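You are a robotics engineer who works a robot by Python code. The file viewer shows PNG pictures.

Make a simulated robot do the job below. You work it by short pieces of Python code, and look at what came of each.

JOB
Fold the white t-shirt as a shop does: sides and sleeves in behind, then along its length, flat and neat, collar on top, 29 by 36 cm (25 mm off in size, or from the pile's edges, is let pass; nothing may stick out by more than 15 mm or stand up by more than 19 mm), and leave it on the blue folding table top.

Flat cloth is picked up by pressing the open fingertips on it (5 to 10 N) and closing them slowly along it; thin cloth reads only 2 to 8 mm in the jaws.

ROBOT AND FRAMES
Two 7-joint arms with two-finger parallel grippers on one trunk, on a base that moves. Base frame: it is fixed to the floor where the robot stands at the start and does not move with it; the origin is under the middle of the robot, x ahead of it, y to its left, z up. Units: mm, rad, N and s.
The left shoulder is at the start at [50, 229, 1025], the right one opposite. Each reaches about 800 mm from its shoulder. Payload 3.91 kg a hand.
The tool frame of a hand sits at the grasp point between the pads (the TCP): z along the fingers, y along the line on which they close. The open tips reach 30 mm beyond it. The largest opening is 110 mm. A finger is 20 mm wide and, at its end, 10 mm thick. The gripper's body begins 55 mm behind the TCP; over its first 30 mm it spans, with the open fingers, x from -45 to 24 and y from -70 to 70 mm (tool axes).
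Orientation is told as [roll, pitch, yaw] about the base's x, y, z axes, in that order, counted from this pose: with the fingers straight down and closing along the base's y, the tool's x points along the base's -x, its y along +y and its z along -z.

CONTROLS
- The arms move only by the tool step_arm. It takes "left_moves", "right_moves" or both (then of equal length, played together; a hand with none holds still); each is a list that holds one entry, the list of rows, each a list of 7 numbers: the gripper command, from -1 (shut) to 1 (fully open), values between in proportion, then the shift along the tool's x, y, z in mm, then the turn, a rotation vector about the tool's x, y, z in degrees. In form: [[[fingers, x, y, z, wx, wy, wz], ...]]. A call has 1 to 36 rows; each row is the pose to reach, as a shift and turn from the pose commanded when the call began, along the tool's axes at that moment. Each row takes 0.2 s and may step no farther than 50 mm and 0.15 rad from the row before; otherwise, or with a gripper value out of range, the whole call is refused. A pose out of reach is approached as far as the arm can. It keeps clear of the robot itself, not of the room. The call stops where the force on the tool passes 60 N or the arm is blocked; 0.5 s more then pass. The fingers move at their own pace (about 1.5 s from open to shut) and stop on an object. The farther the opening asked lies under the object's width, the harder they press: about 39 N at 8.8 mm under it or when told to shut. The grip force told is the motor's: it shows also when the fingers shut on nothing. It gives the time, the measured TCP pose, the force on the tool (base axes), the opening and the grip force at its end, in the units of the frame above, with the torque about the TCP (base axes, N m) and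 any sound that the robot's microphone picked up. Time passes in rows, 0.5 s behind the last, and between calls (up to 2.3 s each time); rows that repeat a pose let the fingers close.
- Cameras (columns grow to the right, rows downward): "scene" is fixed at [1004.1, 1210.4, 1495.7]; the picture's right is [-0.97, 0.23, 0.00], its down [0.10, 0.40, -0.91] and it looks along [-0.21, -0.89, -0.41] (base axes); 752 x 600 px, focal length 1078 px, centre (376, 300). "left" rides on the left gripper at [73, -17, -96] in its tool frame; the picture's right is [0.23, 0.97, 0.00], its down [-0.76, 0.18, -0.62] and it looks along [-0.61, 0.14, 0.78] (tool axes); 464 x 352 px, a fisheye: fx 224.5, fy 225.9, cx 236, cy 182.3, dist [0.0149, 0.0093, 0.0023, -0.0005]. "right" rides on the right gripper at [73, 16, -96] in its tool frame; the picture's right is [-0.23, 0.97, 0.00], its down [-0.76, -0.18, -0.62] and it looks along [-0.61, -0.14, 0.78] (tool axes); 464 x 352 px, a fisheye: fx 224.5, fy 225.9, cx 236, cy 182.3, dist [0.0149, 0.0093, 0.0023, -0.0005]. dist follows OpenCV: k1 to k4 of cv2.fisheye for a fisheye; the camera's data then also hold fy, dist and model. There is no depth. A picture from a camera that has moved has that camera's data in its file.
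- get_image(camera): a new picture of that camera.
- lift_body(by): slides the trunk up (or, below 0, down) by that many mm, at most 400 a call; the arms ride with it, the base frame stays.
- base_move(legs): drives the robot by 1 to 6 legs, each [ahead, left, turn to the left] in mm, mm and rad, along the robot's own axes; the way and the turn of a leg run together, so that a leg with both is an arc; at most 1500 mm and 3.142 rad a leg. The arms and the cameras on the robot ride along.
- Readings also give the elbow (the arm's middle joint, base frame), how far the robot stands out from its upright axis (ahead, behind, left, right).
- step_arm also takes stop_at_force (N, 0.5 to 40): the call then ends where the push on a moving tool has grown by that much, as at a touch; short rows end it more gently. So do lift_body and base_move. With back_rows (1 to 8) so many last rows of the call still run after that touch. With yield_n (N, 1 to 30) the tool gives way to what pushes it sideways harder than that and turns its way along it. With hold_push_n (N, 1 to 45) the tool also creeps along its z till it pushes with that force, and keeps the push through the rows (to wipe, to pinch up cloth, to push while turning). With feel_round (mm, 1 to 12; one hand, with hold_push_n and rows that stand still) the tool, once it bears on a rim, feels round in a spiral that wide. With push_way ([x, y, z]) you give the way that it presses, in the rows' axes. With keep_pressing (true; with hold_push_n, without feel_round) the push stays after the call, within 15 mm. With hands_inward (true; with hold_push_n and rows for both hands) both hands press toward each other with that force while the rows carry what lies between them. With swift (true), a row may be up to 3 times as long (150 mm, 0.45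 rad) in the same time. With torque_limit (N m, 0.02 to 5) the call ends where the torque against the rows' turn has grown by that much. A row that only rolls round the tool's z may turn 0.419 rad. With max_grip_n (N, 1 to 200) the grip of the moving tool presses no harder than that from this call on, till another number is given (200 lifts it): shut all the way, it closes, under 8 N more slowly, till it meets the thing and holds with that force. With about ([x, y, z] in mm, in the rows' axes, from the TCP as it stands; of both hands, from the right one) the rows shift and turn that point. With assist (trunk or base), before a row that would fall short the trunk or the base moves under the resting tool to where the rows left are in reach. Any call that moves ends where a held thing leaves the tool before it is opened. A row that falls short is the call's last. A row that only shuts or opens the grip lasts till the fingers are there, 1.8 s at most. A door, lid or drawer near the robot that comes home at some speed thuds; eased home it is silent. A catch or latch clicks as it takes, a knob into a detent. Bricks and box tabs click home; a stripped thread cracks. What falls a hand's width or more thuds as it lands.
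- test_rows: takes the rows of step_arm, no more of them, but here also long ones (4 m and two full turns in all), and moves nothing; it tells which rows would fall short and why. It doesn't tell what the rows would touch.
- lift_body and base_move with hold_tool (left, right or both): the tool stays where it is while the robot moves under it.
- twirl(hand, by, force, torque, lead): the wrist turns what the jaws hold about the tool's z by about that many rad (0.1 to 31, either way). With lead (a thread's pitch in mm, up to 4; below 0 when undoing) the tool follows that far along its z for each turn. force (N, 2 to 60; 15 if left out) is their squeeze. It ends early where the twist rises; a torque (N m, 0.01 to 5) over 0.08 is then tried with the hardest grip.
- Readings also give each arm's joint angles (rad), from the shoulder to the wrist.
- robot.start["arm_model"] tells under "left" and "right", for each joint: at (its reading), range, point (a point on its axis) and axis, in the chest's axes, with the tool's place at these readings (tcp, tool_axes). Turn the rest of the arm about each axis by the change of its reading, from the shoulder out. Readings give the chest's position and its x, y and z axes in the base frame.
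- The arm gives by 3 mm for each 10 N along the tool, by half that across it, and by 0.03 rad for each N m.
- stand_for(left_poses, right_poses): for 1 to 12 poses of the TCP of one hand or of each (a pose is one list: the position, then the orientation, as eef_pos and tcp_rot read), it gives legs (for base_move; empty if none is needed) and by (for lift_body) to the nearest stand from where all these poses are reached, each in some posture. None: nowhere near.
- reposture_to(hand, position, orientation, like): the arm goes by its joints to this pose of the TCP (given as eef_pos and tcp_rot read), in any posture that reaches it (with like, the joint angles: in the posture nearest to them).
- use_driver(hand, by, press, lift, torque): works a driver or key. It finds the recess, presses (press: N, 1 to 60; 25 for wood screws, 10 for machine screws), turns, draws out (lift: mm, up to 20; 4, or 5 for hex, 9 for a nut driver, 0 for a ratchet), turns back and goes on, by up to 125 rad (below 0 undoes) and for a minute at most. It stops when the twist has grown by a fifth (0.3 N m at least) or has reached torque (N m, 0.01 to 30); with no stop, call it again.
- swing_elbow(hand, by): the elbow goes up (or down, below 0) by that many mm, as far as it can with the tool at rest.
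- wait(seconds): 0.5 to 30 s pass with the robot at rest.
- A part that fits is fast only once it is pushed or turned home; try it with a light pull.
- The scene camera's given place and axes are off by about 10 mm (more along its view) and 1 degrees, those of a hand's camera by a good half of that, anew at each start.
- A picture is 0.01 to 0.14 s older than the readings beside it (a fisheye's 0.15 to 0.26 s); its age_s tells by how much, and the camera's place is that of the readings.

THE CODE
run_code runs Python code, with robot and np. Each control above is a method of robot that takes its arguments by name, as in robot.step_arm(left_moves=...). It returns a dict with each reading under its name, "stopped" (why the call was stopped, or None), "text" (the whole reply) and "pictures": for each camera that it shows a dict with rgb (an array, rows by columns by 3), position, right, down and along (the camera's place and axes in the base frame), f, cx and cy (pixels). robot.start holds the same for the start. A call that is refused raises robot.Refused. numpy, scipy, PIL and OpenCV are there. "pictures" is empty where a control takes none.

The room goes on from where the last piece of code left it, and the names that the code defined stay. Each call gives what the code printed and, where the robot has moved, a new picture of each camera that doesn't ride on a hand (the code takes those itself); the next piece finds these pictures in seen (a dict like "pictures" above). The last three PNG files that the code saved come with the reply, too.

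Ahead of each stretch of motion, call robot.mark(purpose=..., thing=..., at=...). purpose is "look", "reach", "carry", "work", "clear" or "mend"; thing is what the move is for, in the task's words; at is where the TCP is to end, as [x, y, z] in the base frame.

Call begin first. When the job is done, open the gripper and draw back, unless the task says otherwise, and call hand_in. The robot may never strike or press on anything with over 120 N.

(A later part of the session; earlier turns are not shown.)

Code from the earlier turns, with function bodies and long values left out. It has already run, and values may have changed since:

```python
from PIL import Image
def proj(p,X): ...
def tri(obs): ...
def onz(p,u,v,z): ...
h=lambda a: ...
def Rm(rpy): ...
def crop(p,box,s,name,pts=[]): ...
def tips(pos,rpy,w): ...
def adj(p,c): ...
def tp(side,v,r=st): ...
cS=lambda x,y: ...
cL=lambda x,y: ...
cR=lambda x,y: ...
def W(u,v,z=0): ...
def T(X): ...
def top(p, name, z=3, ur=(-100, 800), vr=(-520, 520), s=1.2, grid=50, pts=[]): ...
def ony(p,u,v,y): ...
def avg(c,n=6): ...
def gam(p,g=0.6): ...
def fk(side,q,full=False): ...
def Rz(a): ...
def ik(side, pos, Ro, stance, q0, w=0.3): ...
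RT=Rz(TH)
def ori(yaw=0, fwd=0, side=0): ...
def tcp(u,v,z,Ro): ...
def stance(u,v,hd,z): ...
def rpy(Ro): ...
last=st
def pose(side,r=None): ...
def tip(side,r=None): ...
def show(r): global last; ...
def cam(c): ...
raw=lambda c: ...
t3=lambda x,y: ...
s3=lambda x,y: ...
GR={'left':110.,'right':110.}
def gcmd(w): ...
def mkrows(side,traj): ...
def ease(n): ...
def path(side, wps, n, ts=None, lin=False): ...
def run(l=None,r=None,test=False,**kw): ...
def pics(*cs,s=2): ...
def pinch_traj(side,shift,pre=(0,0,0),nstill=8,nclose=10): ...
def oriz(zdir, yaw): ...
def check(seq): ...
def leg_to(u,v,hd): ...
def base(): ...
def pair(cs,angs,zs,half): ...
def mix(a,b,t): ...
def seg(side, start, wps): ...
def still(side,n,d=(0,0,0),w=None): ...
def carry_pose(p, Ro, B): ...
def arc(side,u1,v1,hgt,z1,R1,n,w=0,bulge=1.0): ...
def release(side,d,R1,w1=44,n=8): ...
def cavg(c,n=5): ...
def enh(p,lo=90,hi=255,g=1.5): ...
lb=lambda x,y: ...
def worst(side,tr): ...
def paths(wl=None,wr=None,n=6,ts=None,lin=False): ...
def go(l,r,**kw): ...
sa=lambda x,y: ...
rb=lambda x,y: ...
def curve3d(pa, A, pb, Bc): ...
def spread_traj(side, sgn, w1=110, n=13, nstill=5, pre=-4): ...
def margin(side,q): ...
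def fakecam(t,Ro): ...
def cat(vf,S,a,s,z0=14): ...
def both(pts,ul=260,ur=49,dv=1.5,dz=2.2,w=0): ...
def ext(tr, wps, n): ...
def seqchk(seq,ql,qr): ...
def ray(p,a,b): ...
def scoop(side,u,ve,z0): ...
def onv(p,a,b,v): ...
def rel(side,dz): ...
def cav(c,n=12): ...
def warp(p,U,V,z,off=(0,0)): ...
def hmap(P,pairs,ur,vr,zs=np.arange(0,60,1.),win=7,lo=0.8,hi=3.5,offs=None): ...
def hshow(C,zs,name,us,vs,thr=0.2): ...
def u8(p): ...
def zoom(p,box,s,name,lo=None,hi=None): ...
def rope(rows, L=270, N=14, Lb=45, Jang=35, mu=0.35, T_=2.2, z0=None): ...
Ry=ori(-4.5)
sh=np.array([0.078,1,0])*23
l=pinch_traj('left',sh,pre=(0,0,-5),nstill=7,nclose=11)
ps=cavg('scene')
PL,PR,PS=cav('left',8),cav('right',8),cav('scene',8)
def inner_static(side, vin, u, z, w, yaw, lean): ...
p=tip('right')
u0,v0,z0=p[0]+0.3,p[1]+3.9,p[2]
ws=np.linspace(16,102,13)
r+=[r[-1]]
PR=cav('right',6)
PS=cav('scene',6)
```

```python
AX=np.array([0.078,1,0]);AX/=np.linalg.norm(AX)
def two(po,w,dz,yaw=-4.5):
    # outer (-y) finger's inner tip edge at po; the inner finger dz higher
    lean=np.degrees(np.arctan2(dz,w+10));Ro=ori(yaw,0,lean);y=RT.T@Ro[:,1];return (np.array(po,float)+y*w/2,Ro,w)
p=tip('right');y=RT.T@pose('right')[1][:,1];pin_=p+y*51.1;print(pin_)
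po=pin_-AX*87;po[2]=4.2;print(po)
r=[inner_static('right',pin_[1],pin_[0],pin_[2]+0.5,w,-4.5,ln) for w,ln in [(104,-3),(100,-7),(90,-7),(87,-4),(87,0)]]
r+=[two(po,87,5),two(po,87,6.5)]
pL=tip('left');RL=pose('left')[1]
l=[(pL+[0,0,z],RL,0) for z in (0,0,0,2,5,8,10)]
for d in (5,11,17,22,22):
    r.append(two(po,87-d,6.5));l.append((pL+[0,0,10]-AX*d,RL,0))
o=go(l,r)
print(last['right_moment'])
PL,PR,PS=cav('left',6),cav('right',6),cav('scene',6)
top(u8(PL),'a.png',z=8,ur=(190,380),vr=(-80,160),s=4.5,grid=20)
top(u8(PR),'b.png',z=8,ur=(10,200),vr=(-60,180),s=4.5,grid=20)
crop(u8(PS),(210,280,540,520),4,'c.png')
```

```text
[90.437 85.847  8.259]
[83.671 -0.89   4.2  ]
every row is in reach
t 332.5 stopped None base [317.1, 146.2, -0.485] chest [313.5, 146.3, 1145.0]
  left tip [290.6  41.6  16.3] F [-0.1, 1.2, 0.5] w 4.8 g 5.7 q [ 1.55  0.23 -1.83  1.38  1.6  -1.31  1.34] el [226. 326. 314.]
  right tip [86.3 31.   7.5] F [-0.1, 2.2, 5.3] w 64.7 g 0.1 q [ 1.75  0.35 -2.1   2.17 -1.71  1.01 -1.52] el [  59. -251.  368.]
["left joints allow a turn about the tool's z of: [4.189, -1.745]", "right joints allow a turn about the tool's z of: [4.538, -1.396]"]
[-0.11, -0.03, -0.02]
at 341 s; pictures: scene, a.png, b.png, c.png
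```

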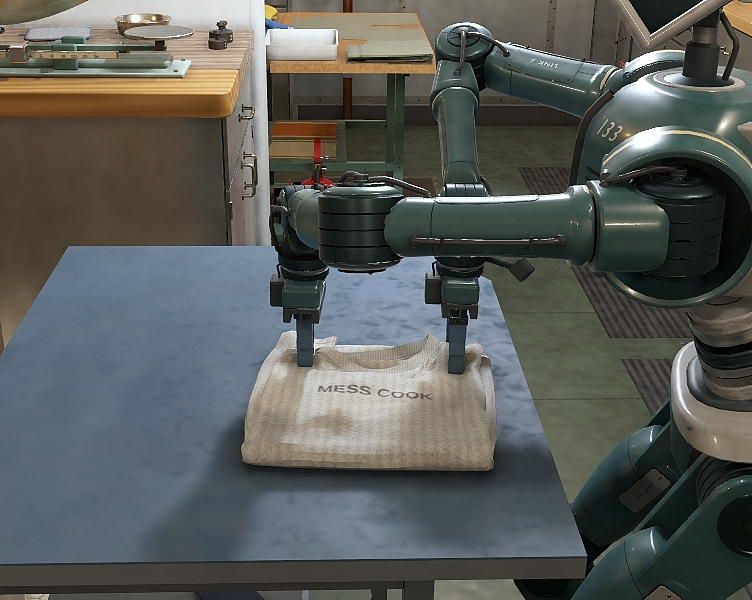

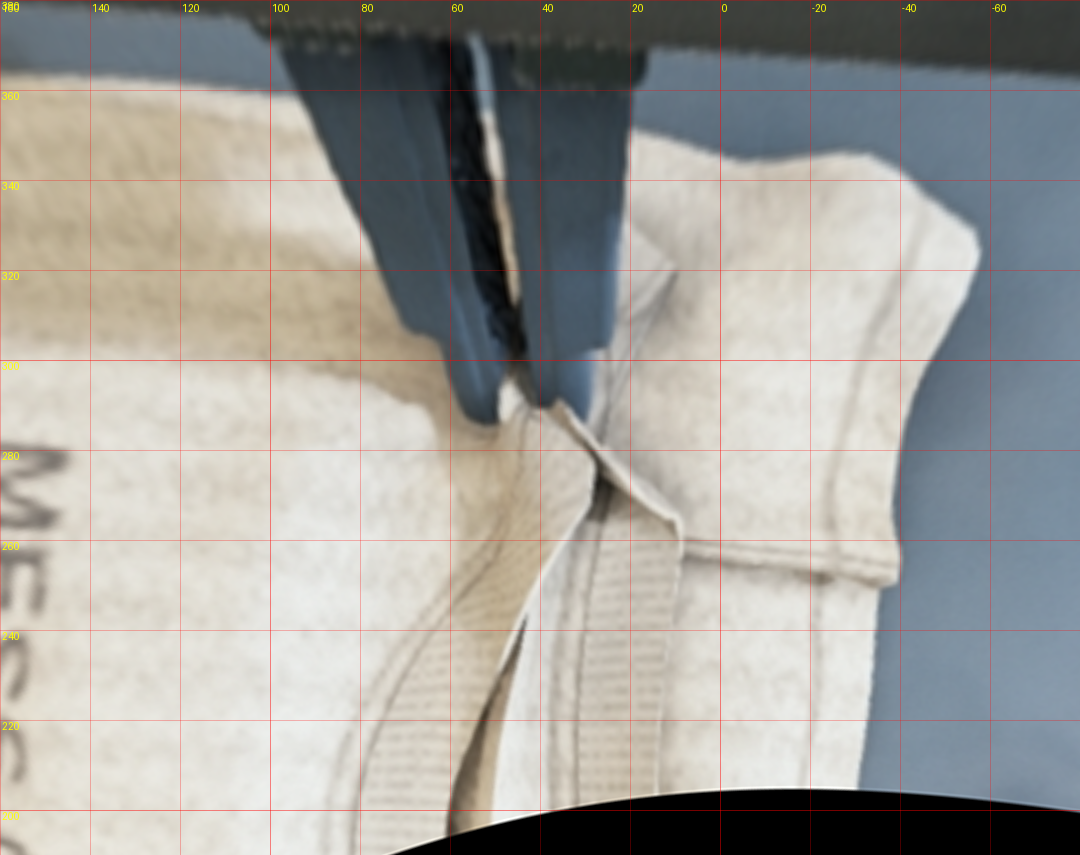

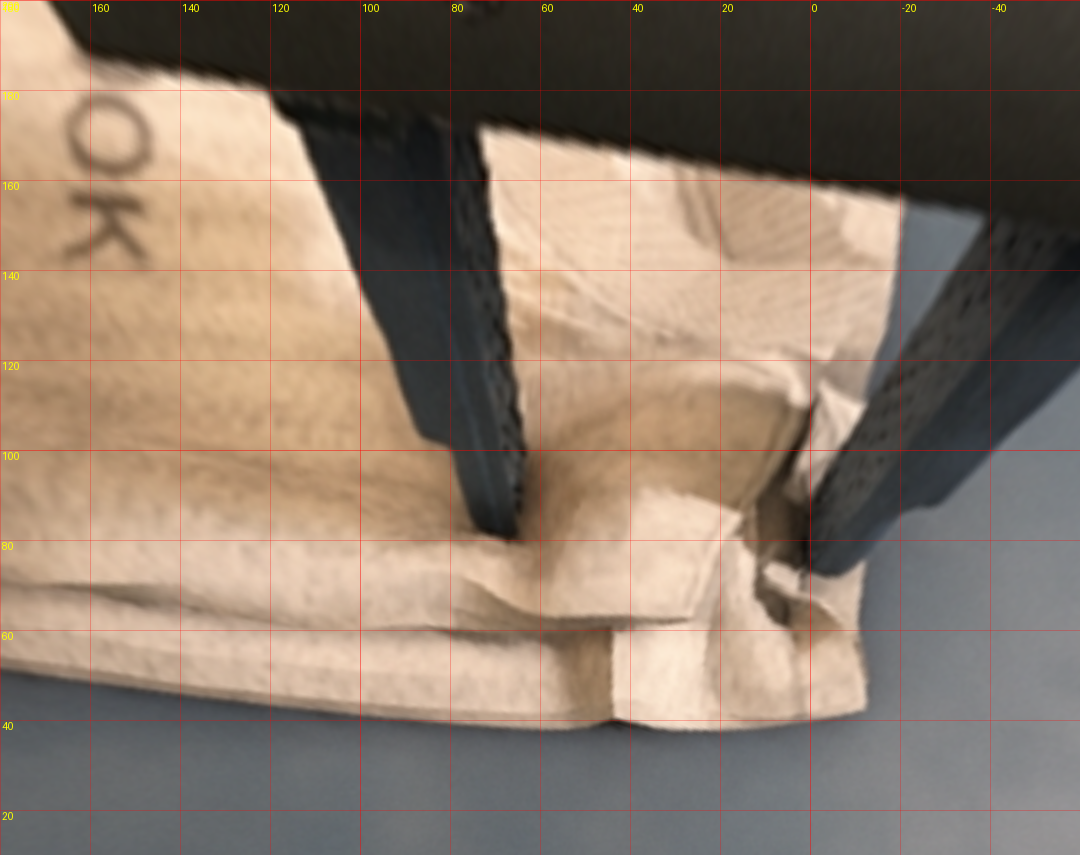

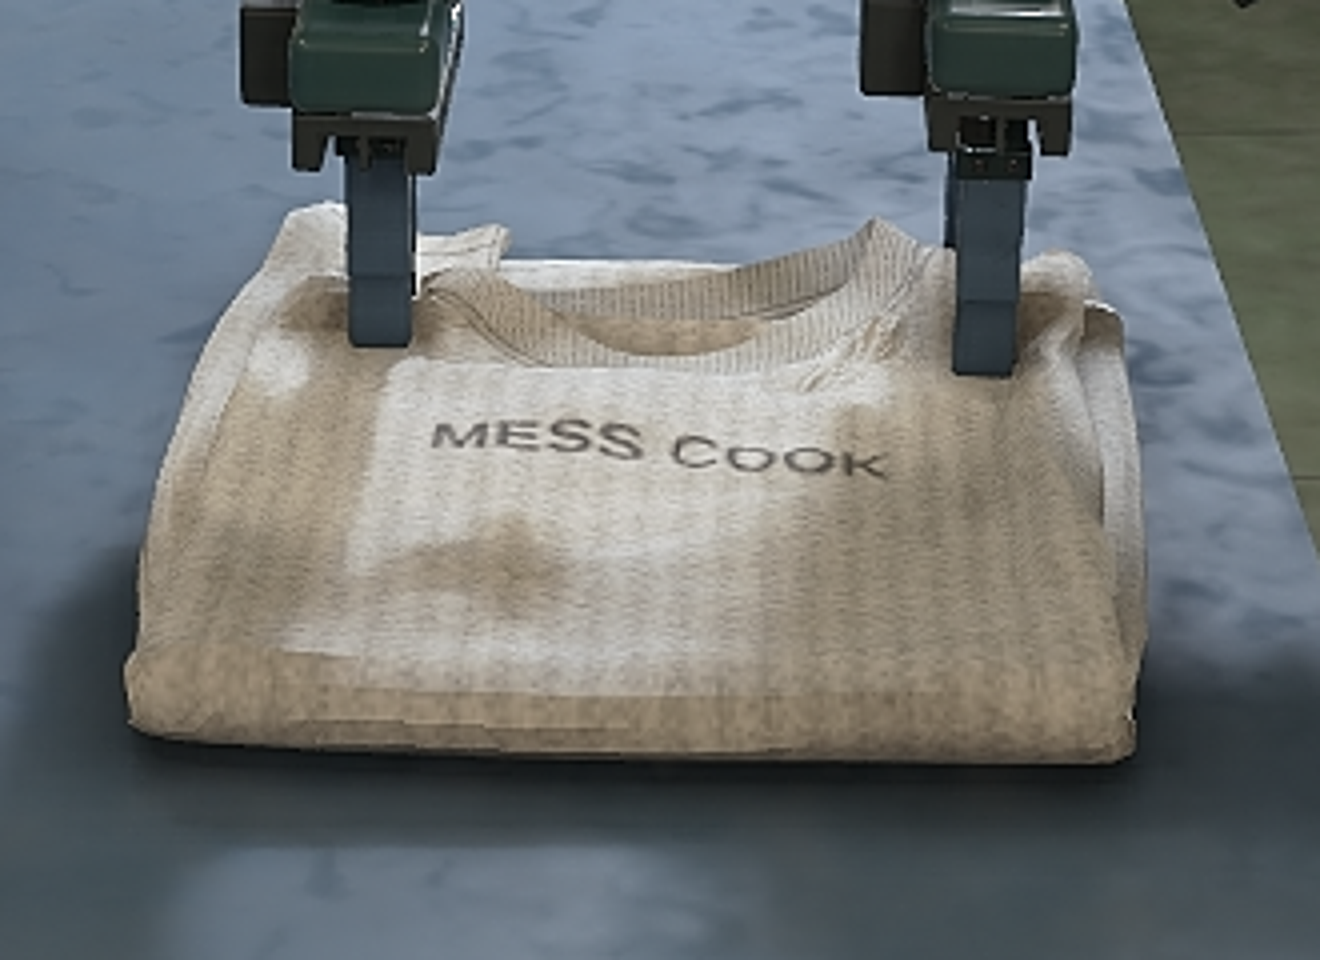

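```python
ps=cavg('scene');pl=cavg('left');pr=cavg('right')
Image.fromarray(ps['rgb']).resize((1504,1200),Image.BICUBIC).save('s.png')
im=Image.new('RGB',(464*2*2,352*2))
im.paste(Image.fromarray(pl['rgb']).resize((928,704),Image.BICUBIC),(0,0));im.paste(Image.fromarray(pr['rgb']).resize((928,704),Image.BICUBIC),(928,0));im.save('h.png')
top(ps,'t.png',z=12,ur=(-30,450),vr=(-130,480),s=2)
print(tip('left'),tip('right'),GR,base())
```

```text
[290.617  41.592  16.3  ] [86.268 31.042  7.489] {'left': 0, 'right': 65} [-187.5  147.9  -15.4]
at 345 s; pictures: s.png, h.png, t.png
```

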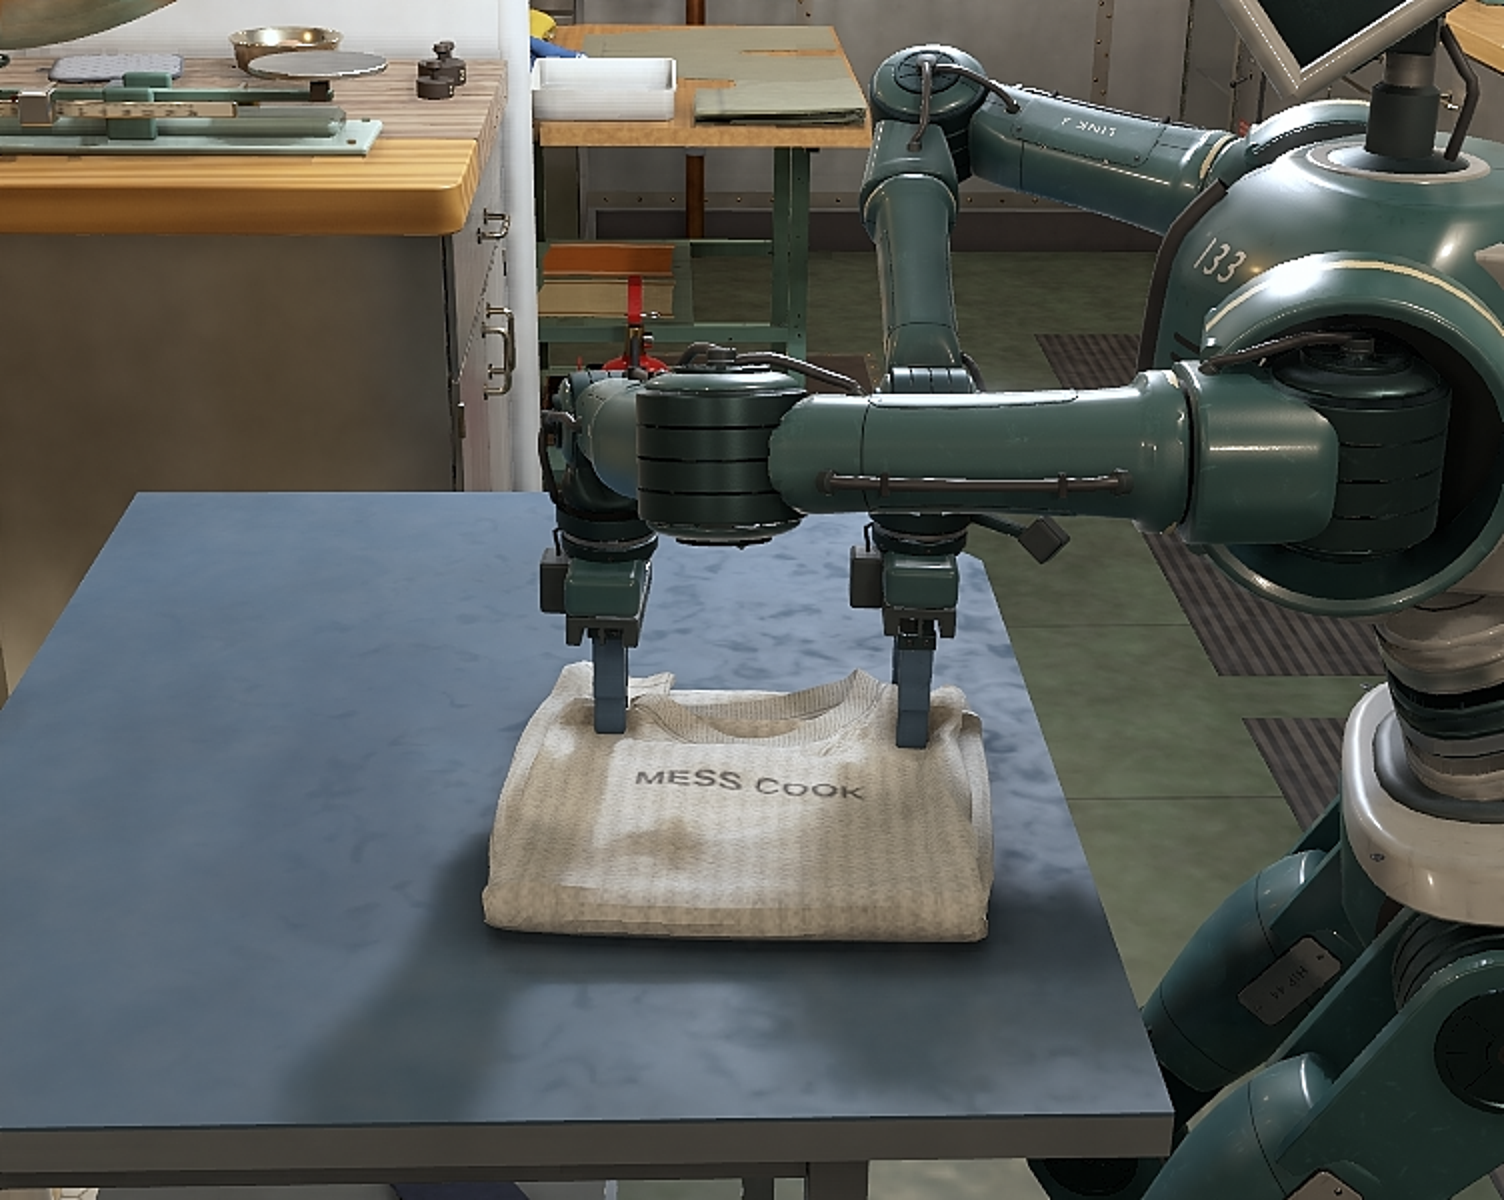

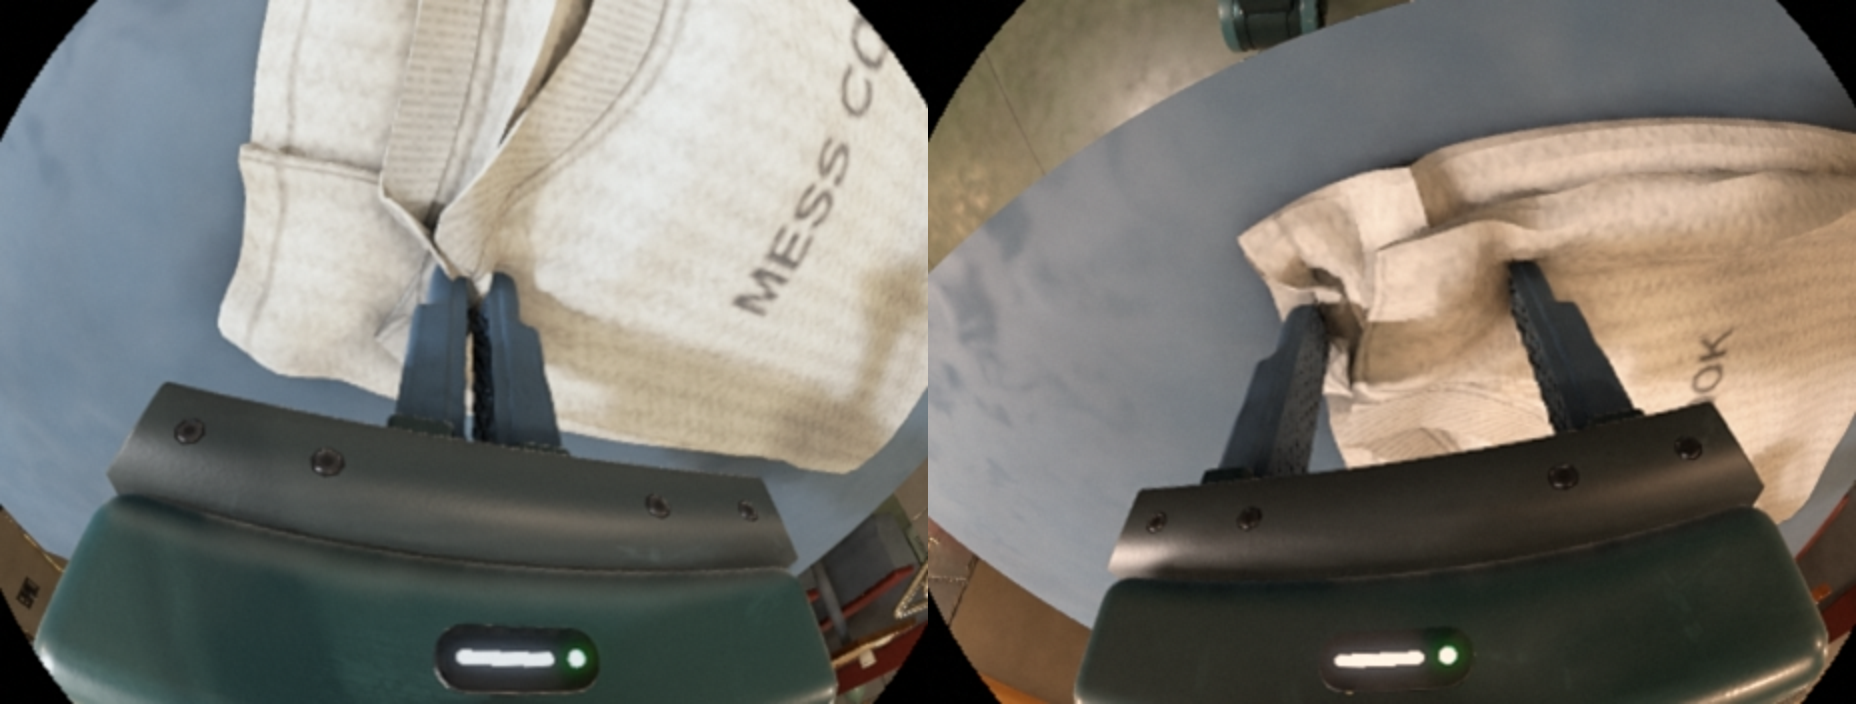

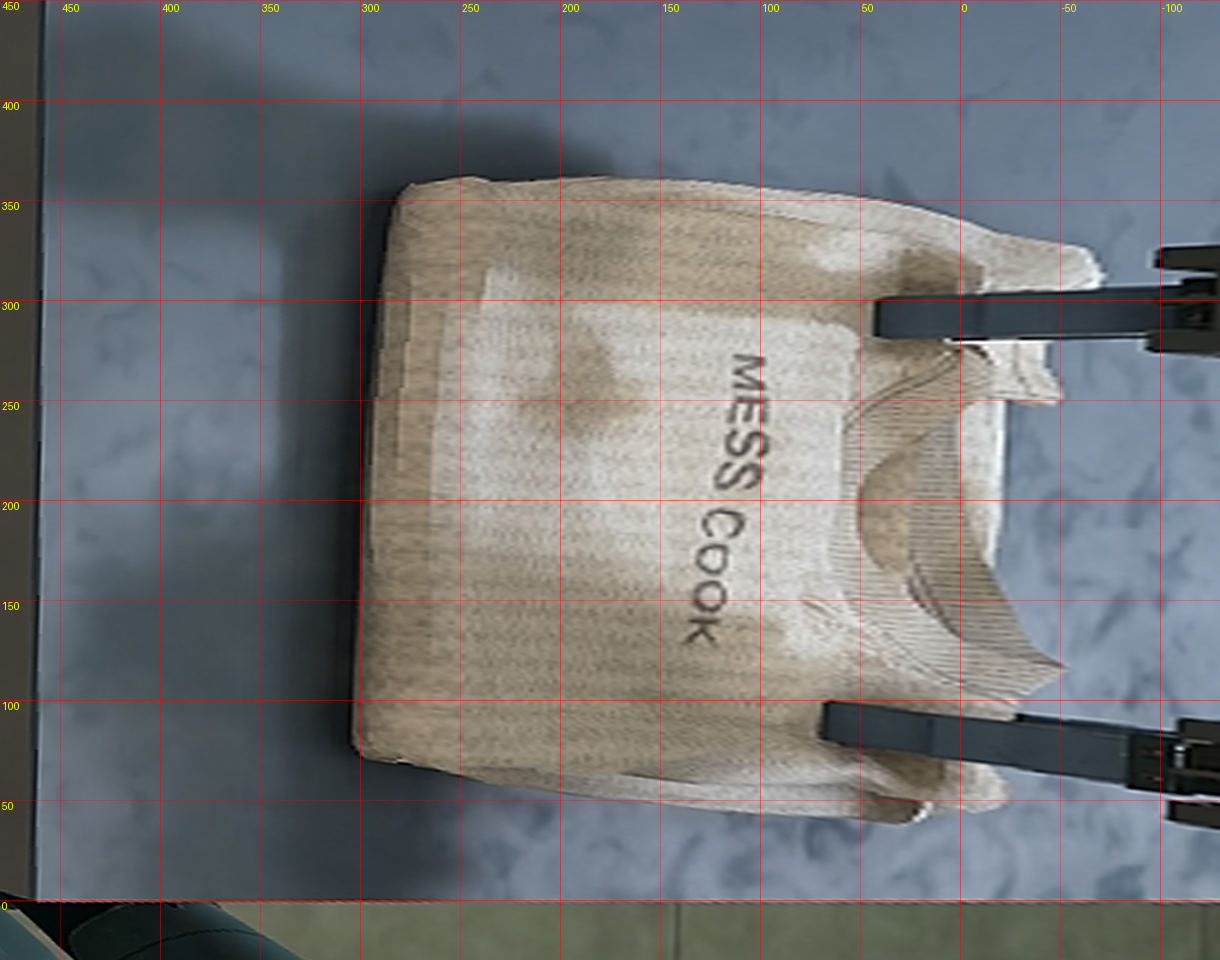

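```python
crop(pl,(90,50,330,230),5,'a.png');crop(pr,(130,50,370,230),5,'b.png');crop(ps,(235,315,505,480),5,'c.png')
print(T(ps['position']),T(pl['position']),T(pr['position']))
print({k:last[k] for k in last if 'force' in k or 'torque' in k})
```

```text
[ 249.446 1337.412  684.546] [216.439  30.759 145.15 ] [  7.818  41.158 136.294]
{'left_force': [-0.1, 1.2, 0.5], 'left_grasp_force': 5.7, 'right_force': [-0.1, 2.2, 5.3], 'right_grasp_force': 0.1}
at 345 s; pictures: a.png, b.png, c.png
```

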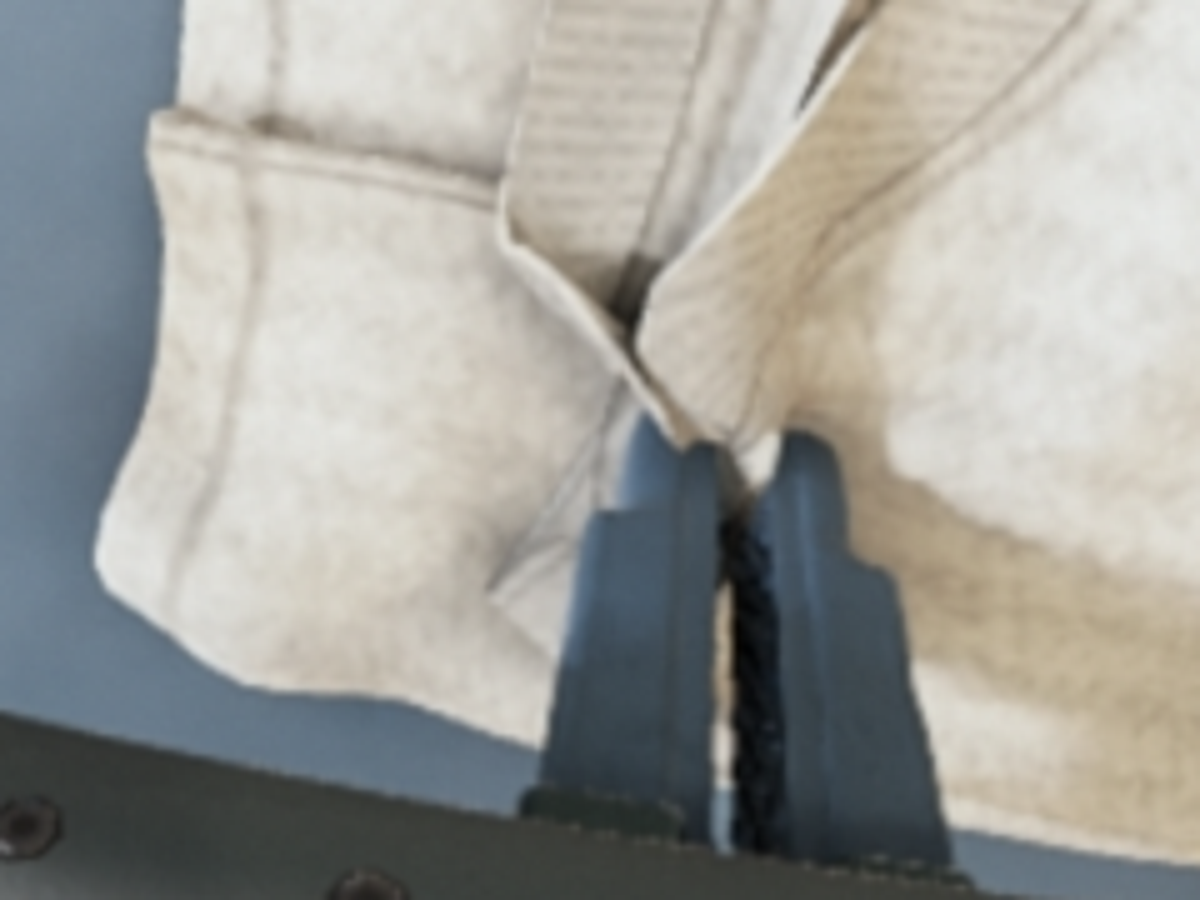

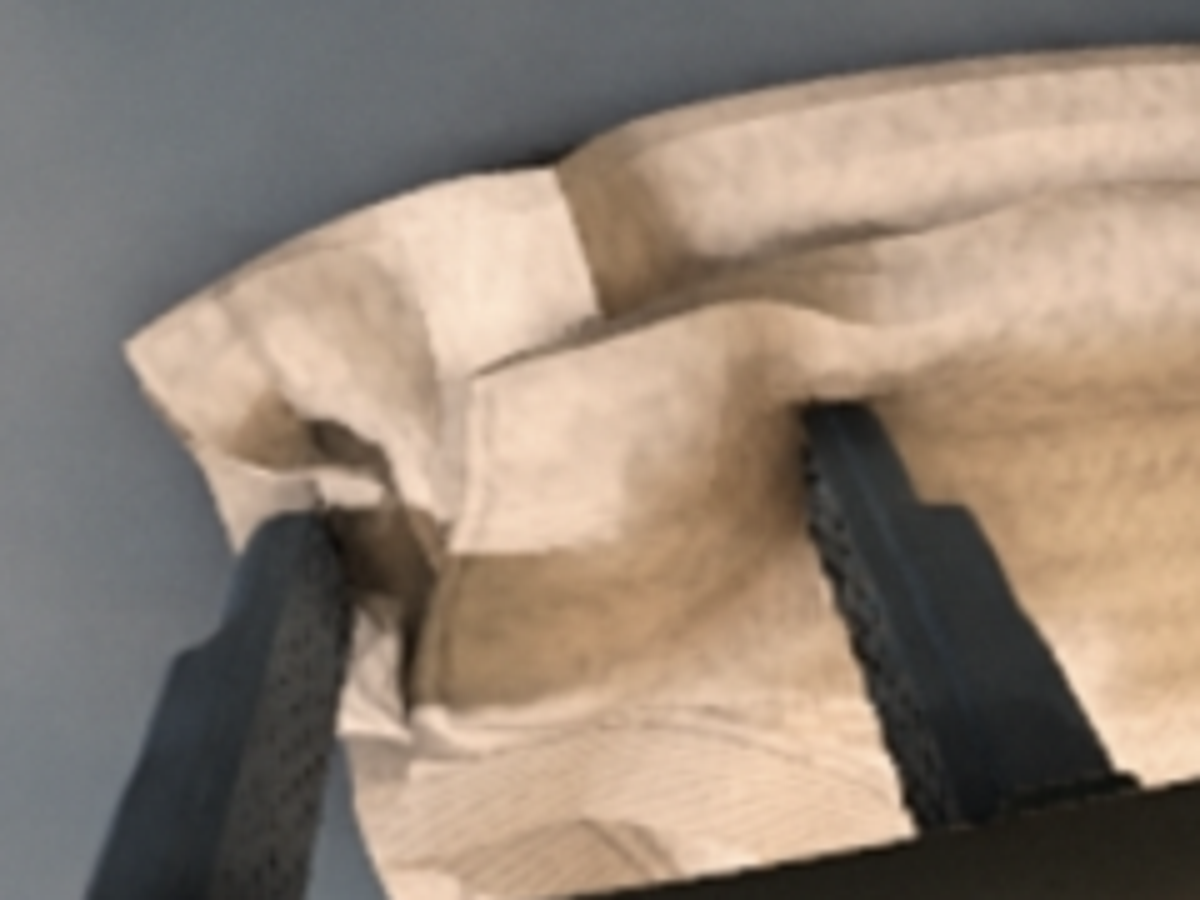

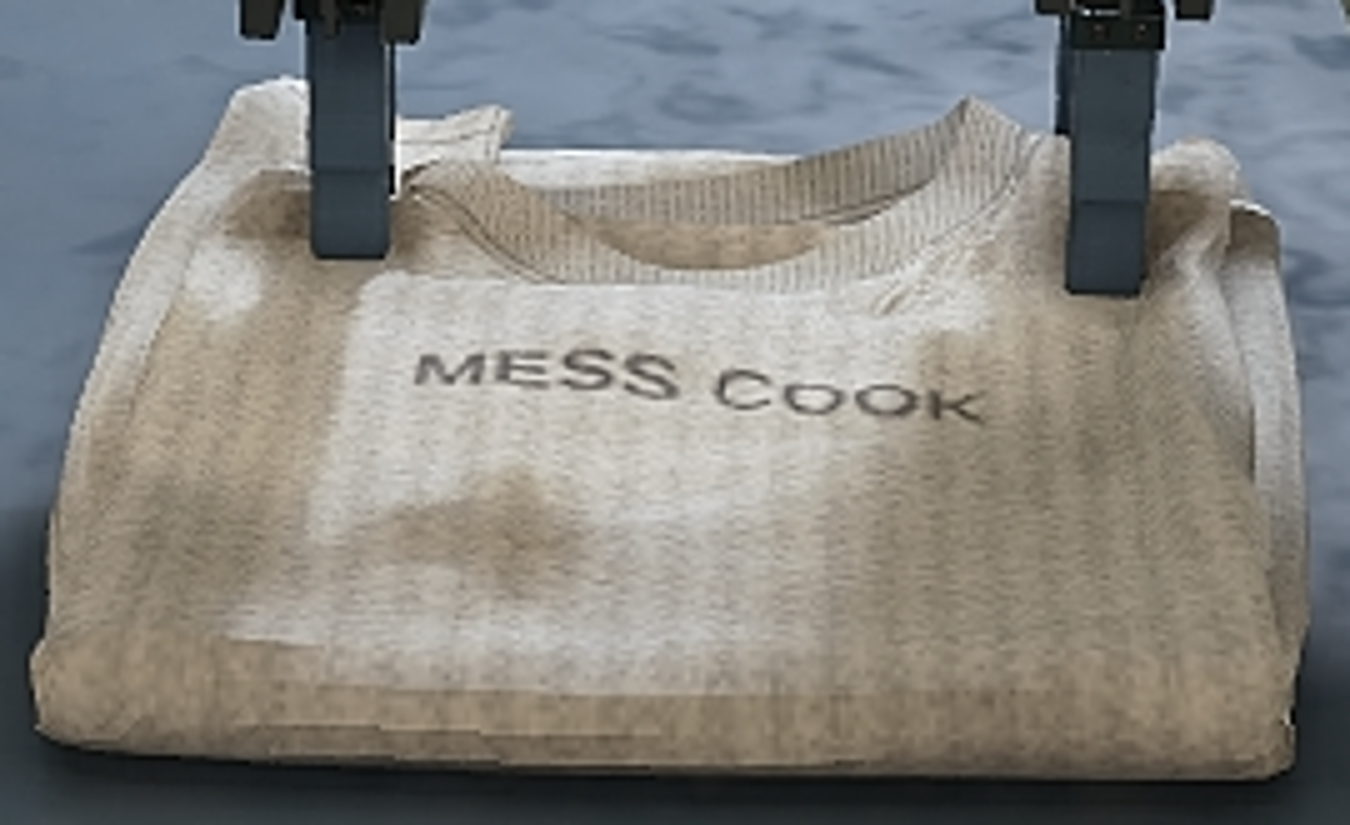

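```python
print(last['text'])
print(list(last.keys()))
for s in('left','right'):
    p,Ro=pose(s);print(s,(RT.T@Ro).round(3))
top(pr,'a.png',z=10,ur=(10,170),vr=(-70,200),s=4,grid=10)
top(pl,'b.png',z=12,ur=(220,390),vr=(-80,200),s=4,grid=10)
```

```text
time_s: 332.5
left_eef_pos: [761.2, -60.2, 866.3]
left_tcp_rot: [-0.002, -0.003, -0.297]
left_force: [-0.1, 1.2, 0.5]
left_moment: [-0.08, 0.01, 0.01]
left_gripper_width: 4.8
left_grasp_force: 5.7
left_joint angles: [1.552, 0.229, -1.831, 1.384, 1.599, -1.306, 1.339]
left_elbow: [759.0, 231.0, 1134.0]
right_eef_pos: [558.7, -28.9, 857.4]
right_tcp_rot: [0.077, -0.002, -0.292]
right_force: [-0.1, 2.2, 5.3]
right_moment: [-0.11, -0.03, -0.02]
right_gripper_width: 64.7
right_grasp_force: 0.1
right_joint angles: [1.749, 0.349, -2.103, 2.173, -1.707, 1.012, -1.517]
right_elbow: [471.8, -296.0, 1187.9]
left joints allow a turn about the tool's z of: [4.189, -1.745]
right joints allow a turn about the tool's z of: [4.538, -1.396]
trunk travel left (down, up): [-364.0, 139.0]
robot x, y, heading: [317.1, 146.2, -0.485]
stands out: [540.0, 300.0, 350.0, 380.0]
chest position: [313.5, 146.3, 1145.0]
chest axes: [[0.8874, -0.461, 0.0004], [0.461, 0.8874, -0.0002], [-0.0003, 0.0004, 1.0]]
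['stopped', 'text', 'time_s', 'left_eef_pos', 'left_tcp_rot', 'left_force', 'left_moment', 'left_gripper_width', 'left_grasp_force', 'left_joint angles', 'left_elbow', 'right_eef_pos', 'right_tcp_rot', 'right_force', 'right_moment', 'right_gripper_width', 'right_grasp_force', 'right_joint angles', 'right_elbow', "left joints allow a turn about the tool's z of", "right joints allow a turn about the tool's z of", 'trunk travel left (down, up)', 'robot x, y, heading', 'stands out', 'chest position', 'chest axes', 'pictures']
left [[-0.997  0.08   0.003]
 [ 0.08   0.997 -0.002]
 [-0.003 -0.002 -1.   ]]
right [[-0.997  0.075  0.008]
 [ 0.076  0.994  0.077]
 [-0.002  0.077 -0.997]]
at 345 s; pictures: a.png, b.png
```

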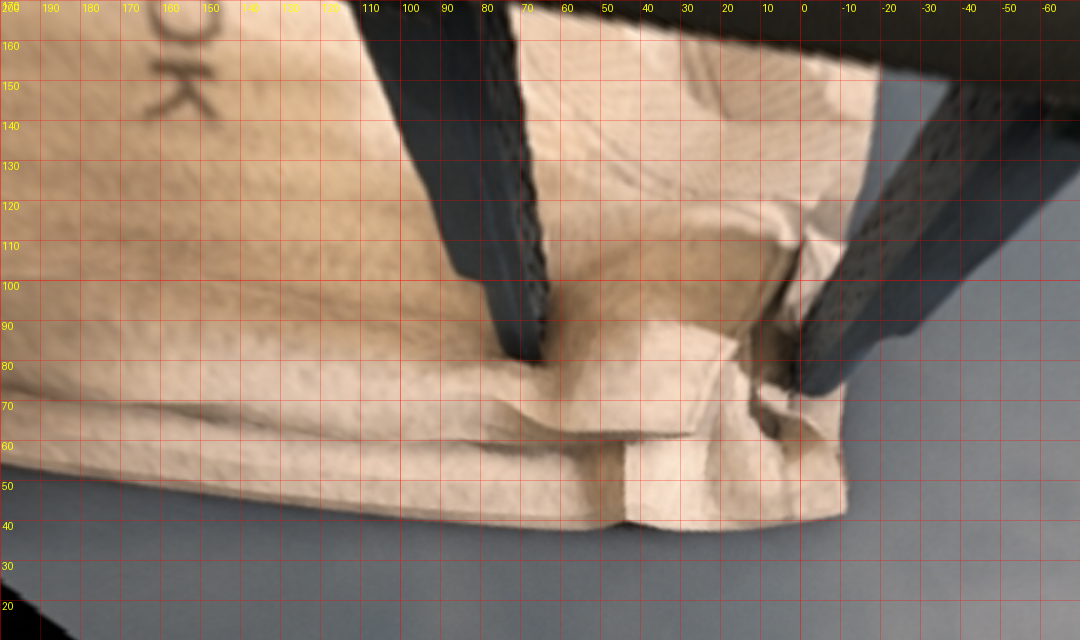

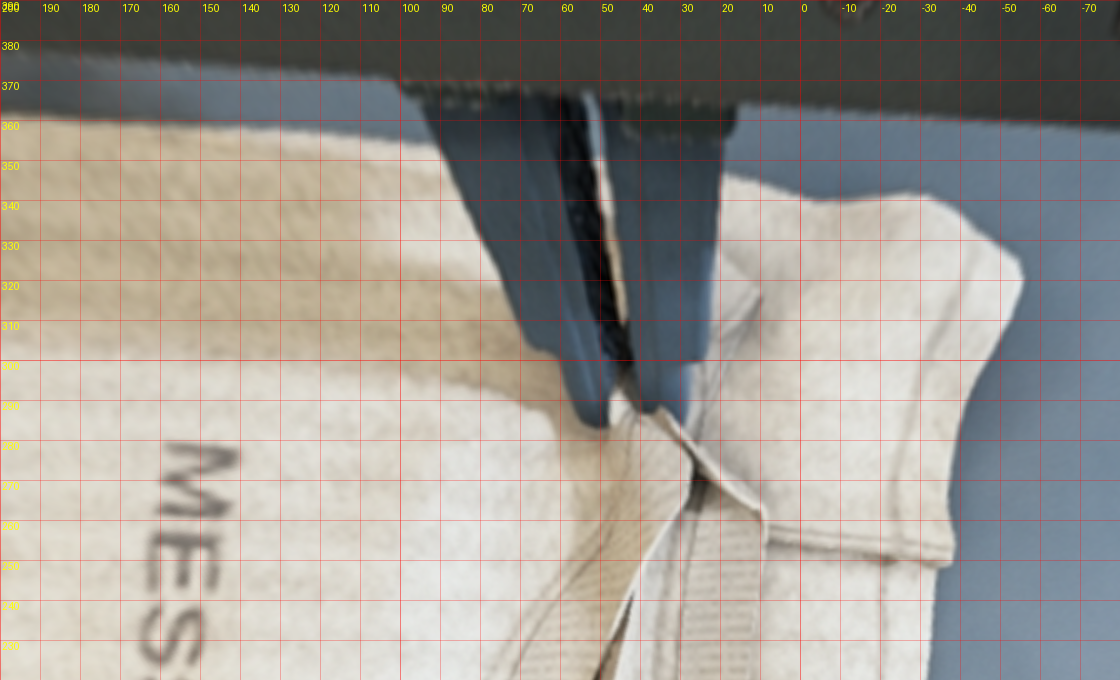

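```python
print(gcmd(0),gcmd(74))
robot.mark(purpose='mend',thing='white t-shirt: take shoulders and hem together to turn the packet over',at=tcp(288,7,12,Ry).tolist())
l=[inner_static('left',44,290.8,z,w,-4.5,le) for w,z,le in [(16,16.5,0),(30,16.5,0),(45,16.5,0.5),(60,16.5,1.5),(74,16.5,3.5),(74,16.3,4.8),(74,16,4.8)]]
o=run(l,None,max_grip_n=25)
print(last['left_moment'])
pl=cavg('left',3);crop(pl,(90,50,330,230),4,'a.png')
```

```text
-1.0 0.34545454545454546
t 346.6 stopped None base [317.1, 146.2, -0.483] chest [313.5, 146.3, 1145.0]
  left tip [288.4   6.9  12.7] F [0.2, 0.6, 1.6] w 73.6 g 0.2 q [ 1.53  0.04 -1.83  1.17  1.62 -1.4   1.31] el [215. 269. 307.]
  right tip [86.2 30.9  7.4] F [-0.1, 1.8, 5.4] w 64.7 g 0.0 q [ 1.75  0.35 -2.1   2.17 -1.71  1.01 -1.52] el [  59. -251.  368.]
["left joints allow a turn about the tool's z of: [4.189, -1.745]"]
[-0.06, 0.03, 0.02]
at 348 s; pictures: scene, a.png
```

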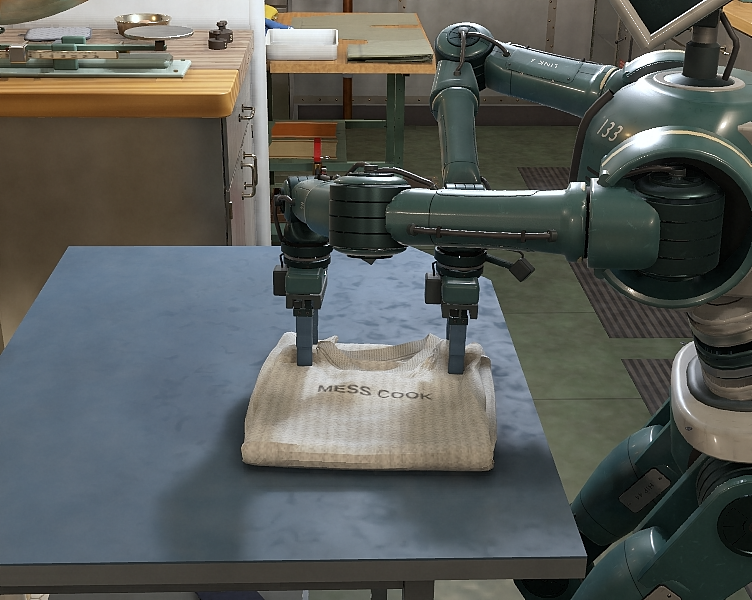

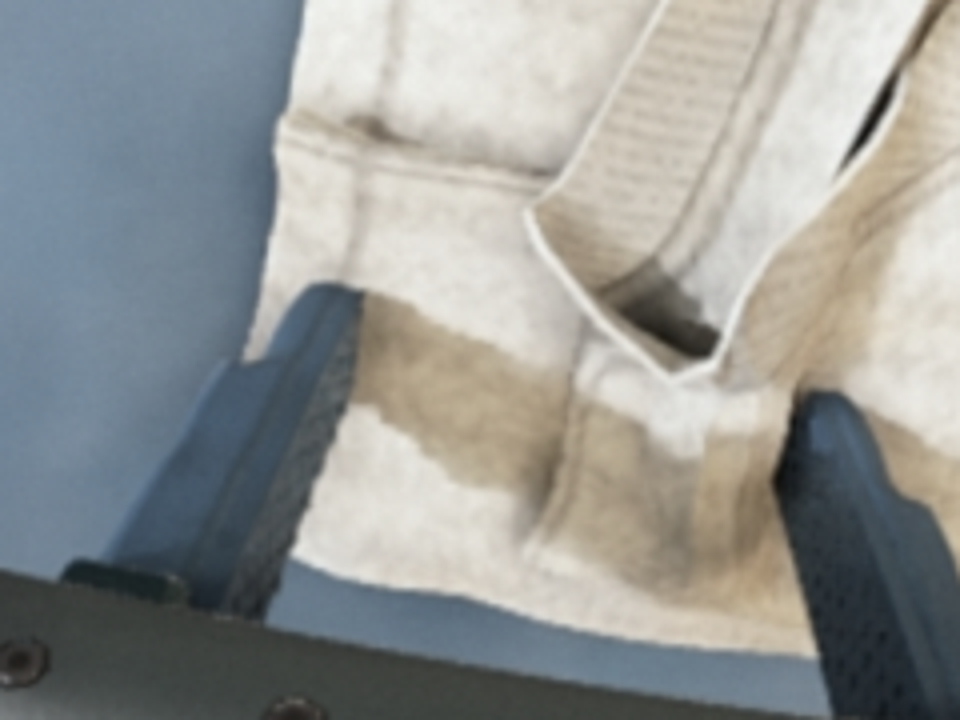

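```python
def fingers(side):
    p=tip(side);_,Ro=pose(side);y=RT.T@Ro[:,1];w=last[side+'_gripper_width']
    return p+y*w/2,p-y*w/2   # +y finger, -y finger (inner tip edges)
def pinch_in(side,nstill=4,nclose=11,yaw=-4.5,pre=0,wend=18):
    pi,po=fingers(side);w0=GR[side];dz0=(pi[2]-po[2])*(w0+10)/w0;tr=[]
    for w in [w0]*nstill+list(np.linspace(w0,wend,nclose+1)[1:]):
        dz=dz0*(0.4+0.6*w/w0);lean=np.degrees(np.arctan2(dz,w+10));Ro=ori(yaw,0,lean);y=RT.T@Ro[:,1]
        c=pi-y*w/2;c[2]=po[2]+y[2]*w/2+pre;tr.append((c,Ro,w))
    c=pi-y*12/2;c[2]=tr[-1][0][2]
    return tr+[(c,Ro,0)]*4
l=pinch_in('left',pre=-1.5);r=pinch_in('right')
print(l[0][0],l[-1][0],r[0][0],r[-1][0])
o=run(l,r,hold_push_n=7,max_grip_n=25)
pl=cavg('left',3);pr=cavg('right',3);crop(pl,(90,50,330,230),4,'a.png');crop(pr,(130,50,370,230),4,'b.png')
ps=cavg('scene',3);crop(ps,(235,305,505,480),4,'c.png')
```

```text
[288.384   6.715  11.202] [290.81   37.541   9.277] [86.08  30.78   7.382] [88.155 57.144  5.939]
t 355.0 stopped None base [317.1, 146.2, -0.485] chest [312.9, 146.4, 1144.7]
  left tip [289.3  35.9  12.2] F [-1.7, 0.0, 7.8] w 12.3 g 21.4 q [ 1.54  0.1  -1.85  1.25  1.6  -1.43  1.33] el [219. 286. 310.]
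  right tip [88.4 56.2  8.6] F [0.3, -1.5, 7.1] w 14.6 g 21.9 q [ 1.72  0.3  -2.07  2.15 -1.71  1.   -1.47] el [  67. -238.  361.]
["left joints allow a turn about the tool's z of: [4.189, -1.571]", "right joints allow a turn about the tool's z of: [4.538, -1.396]"]
at 355 s; pictures: scene, a.png, b.png, c.png
```

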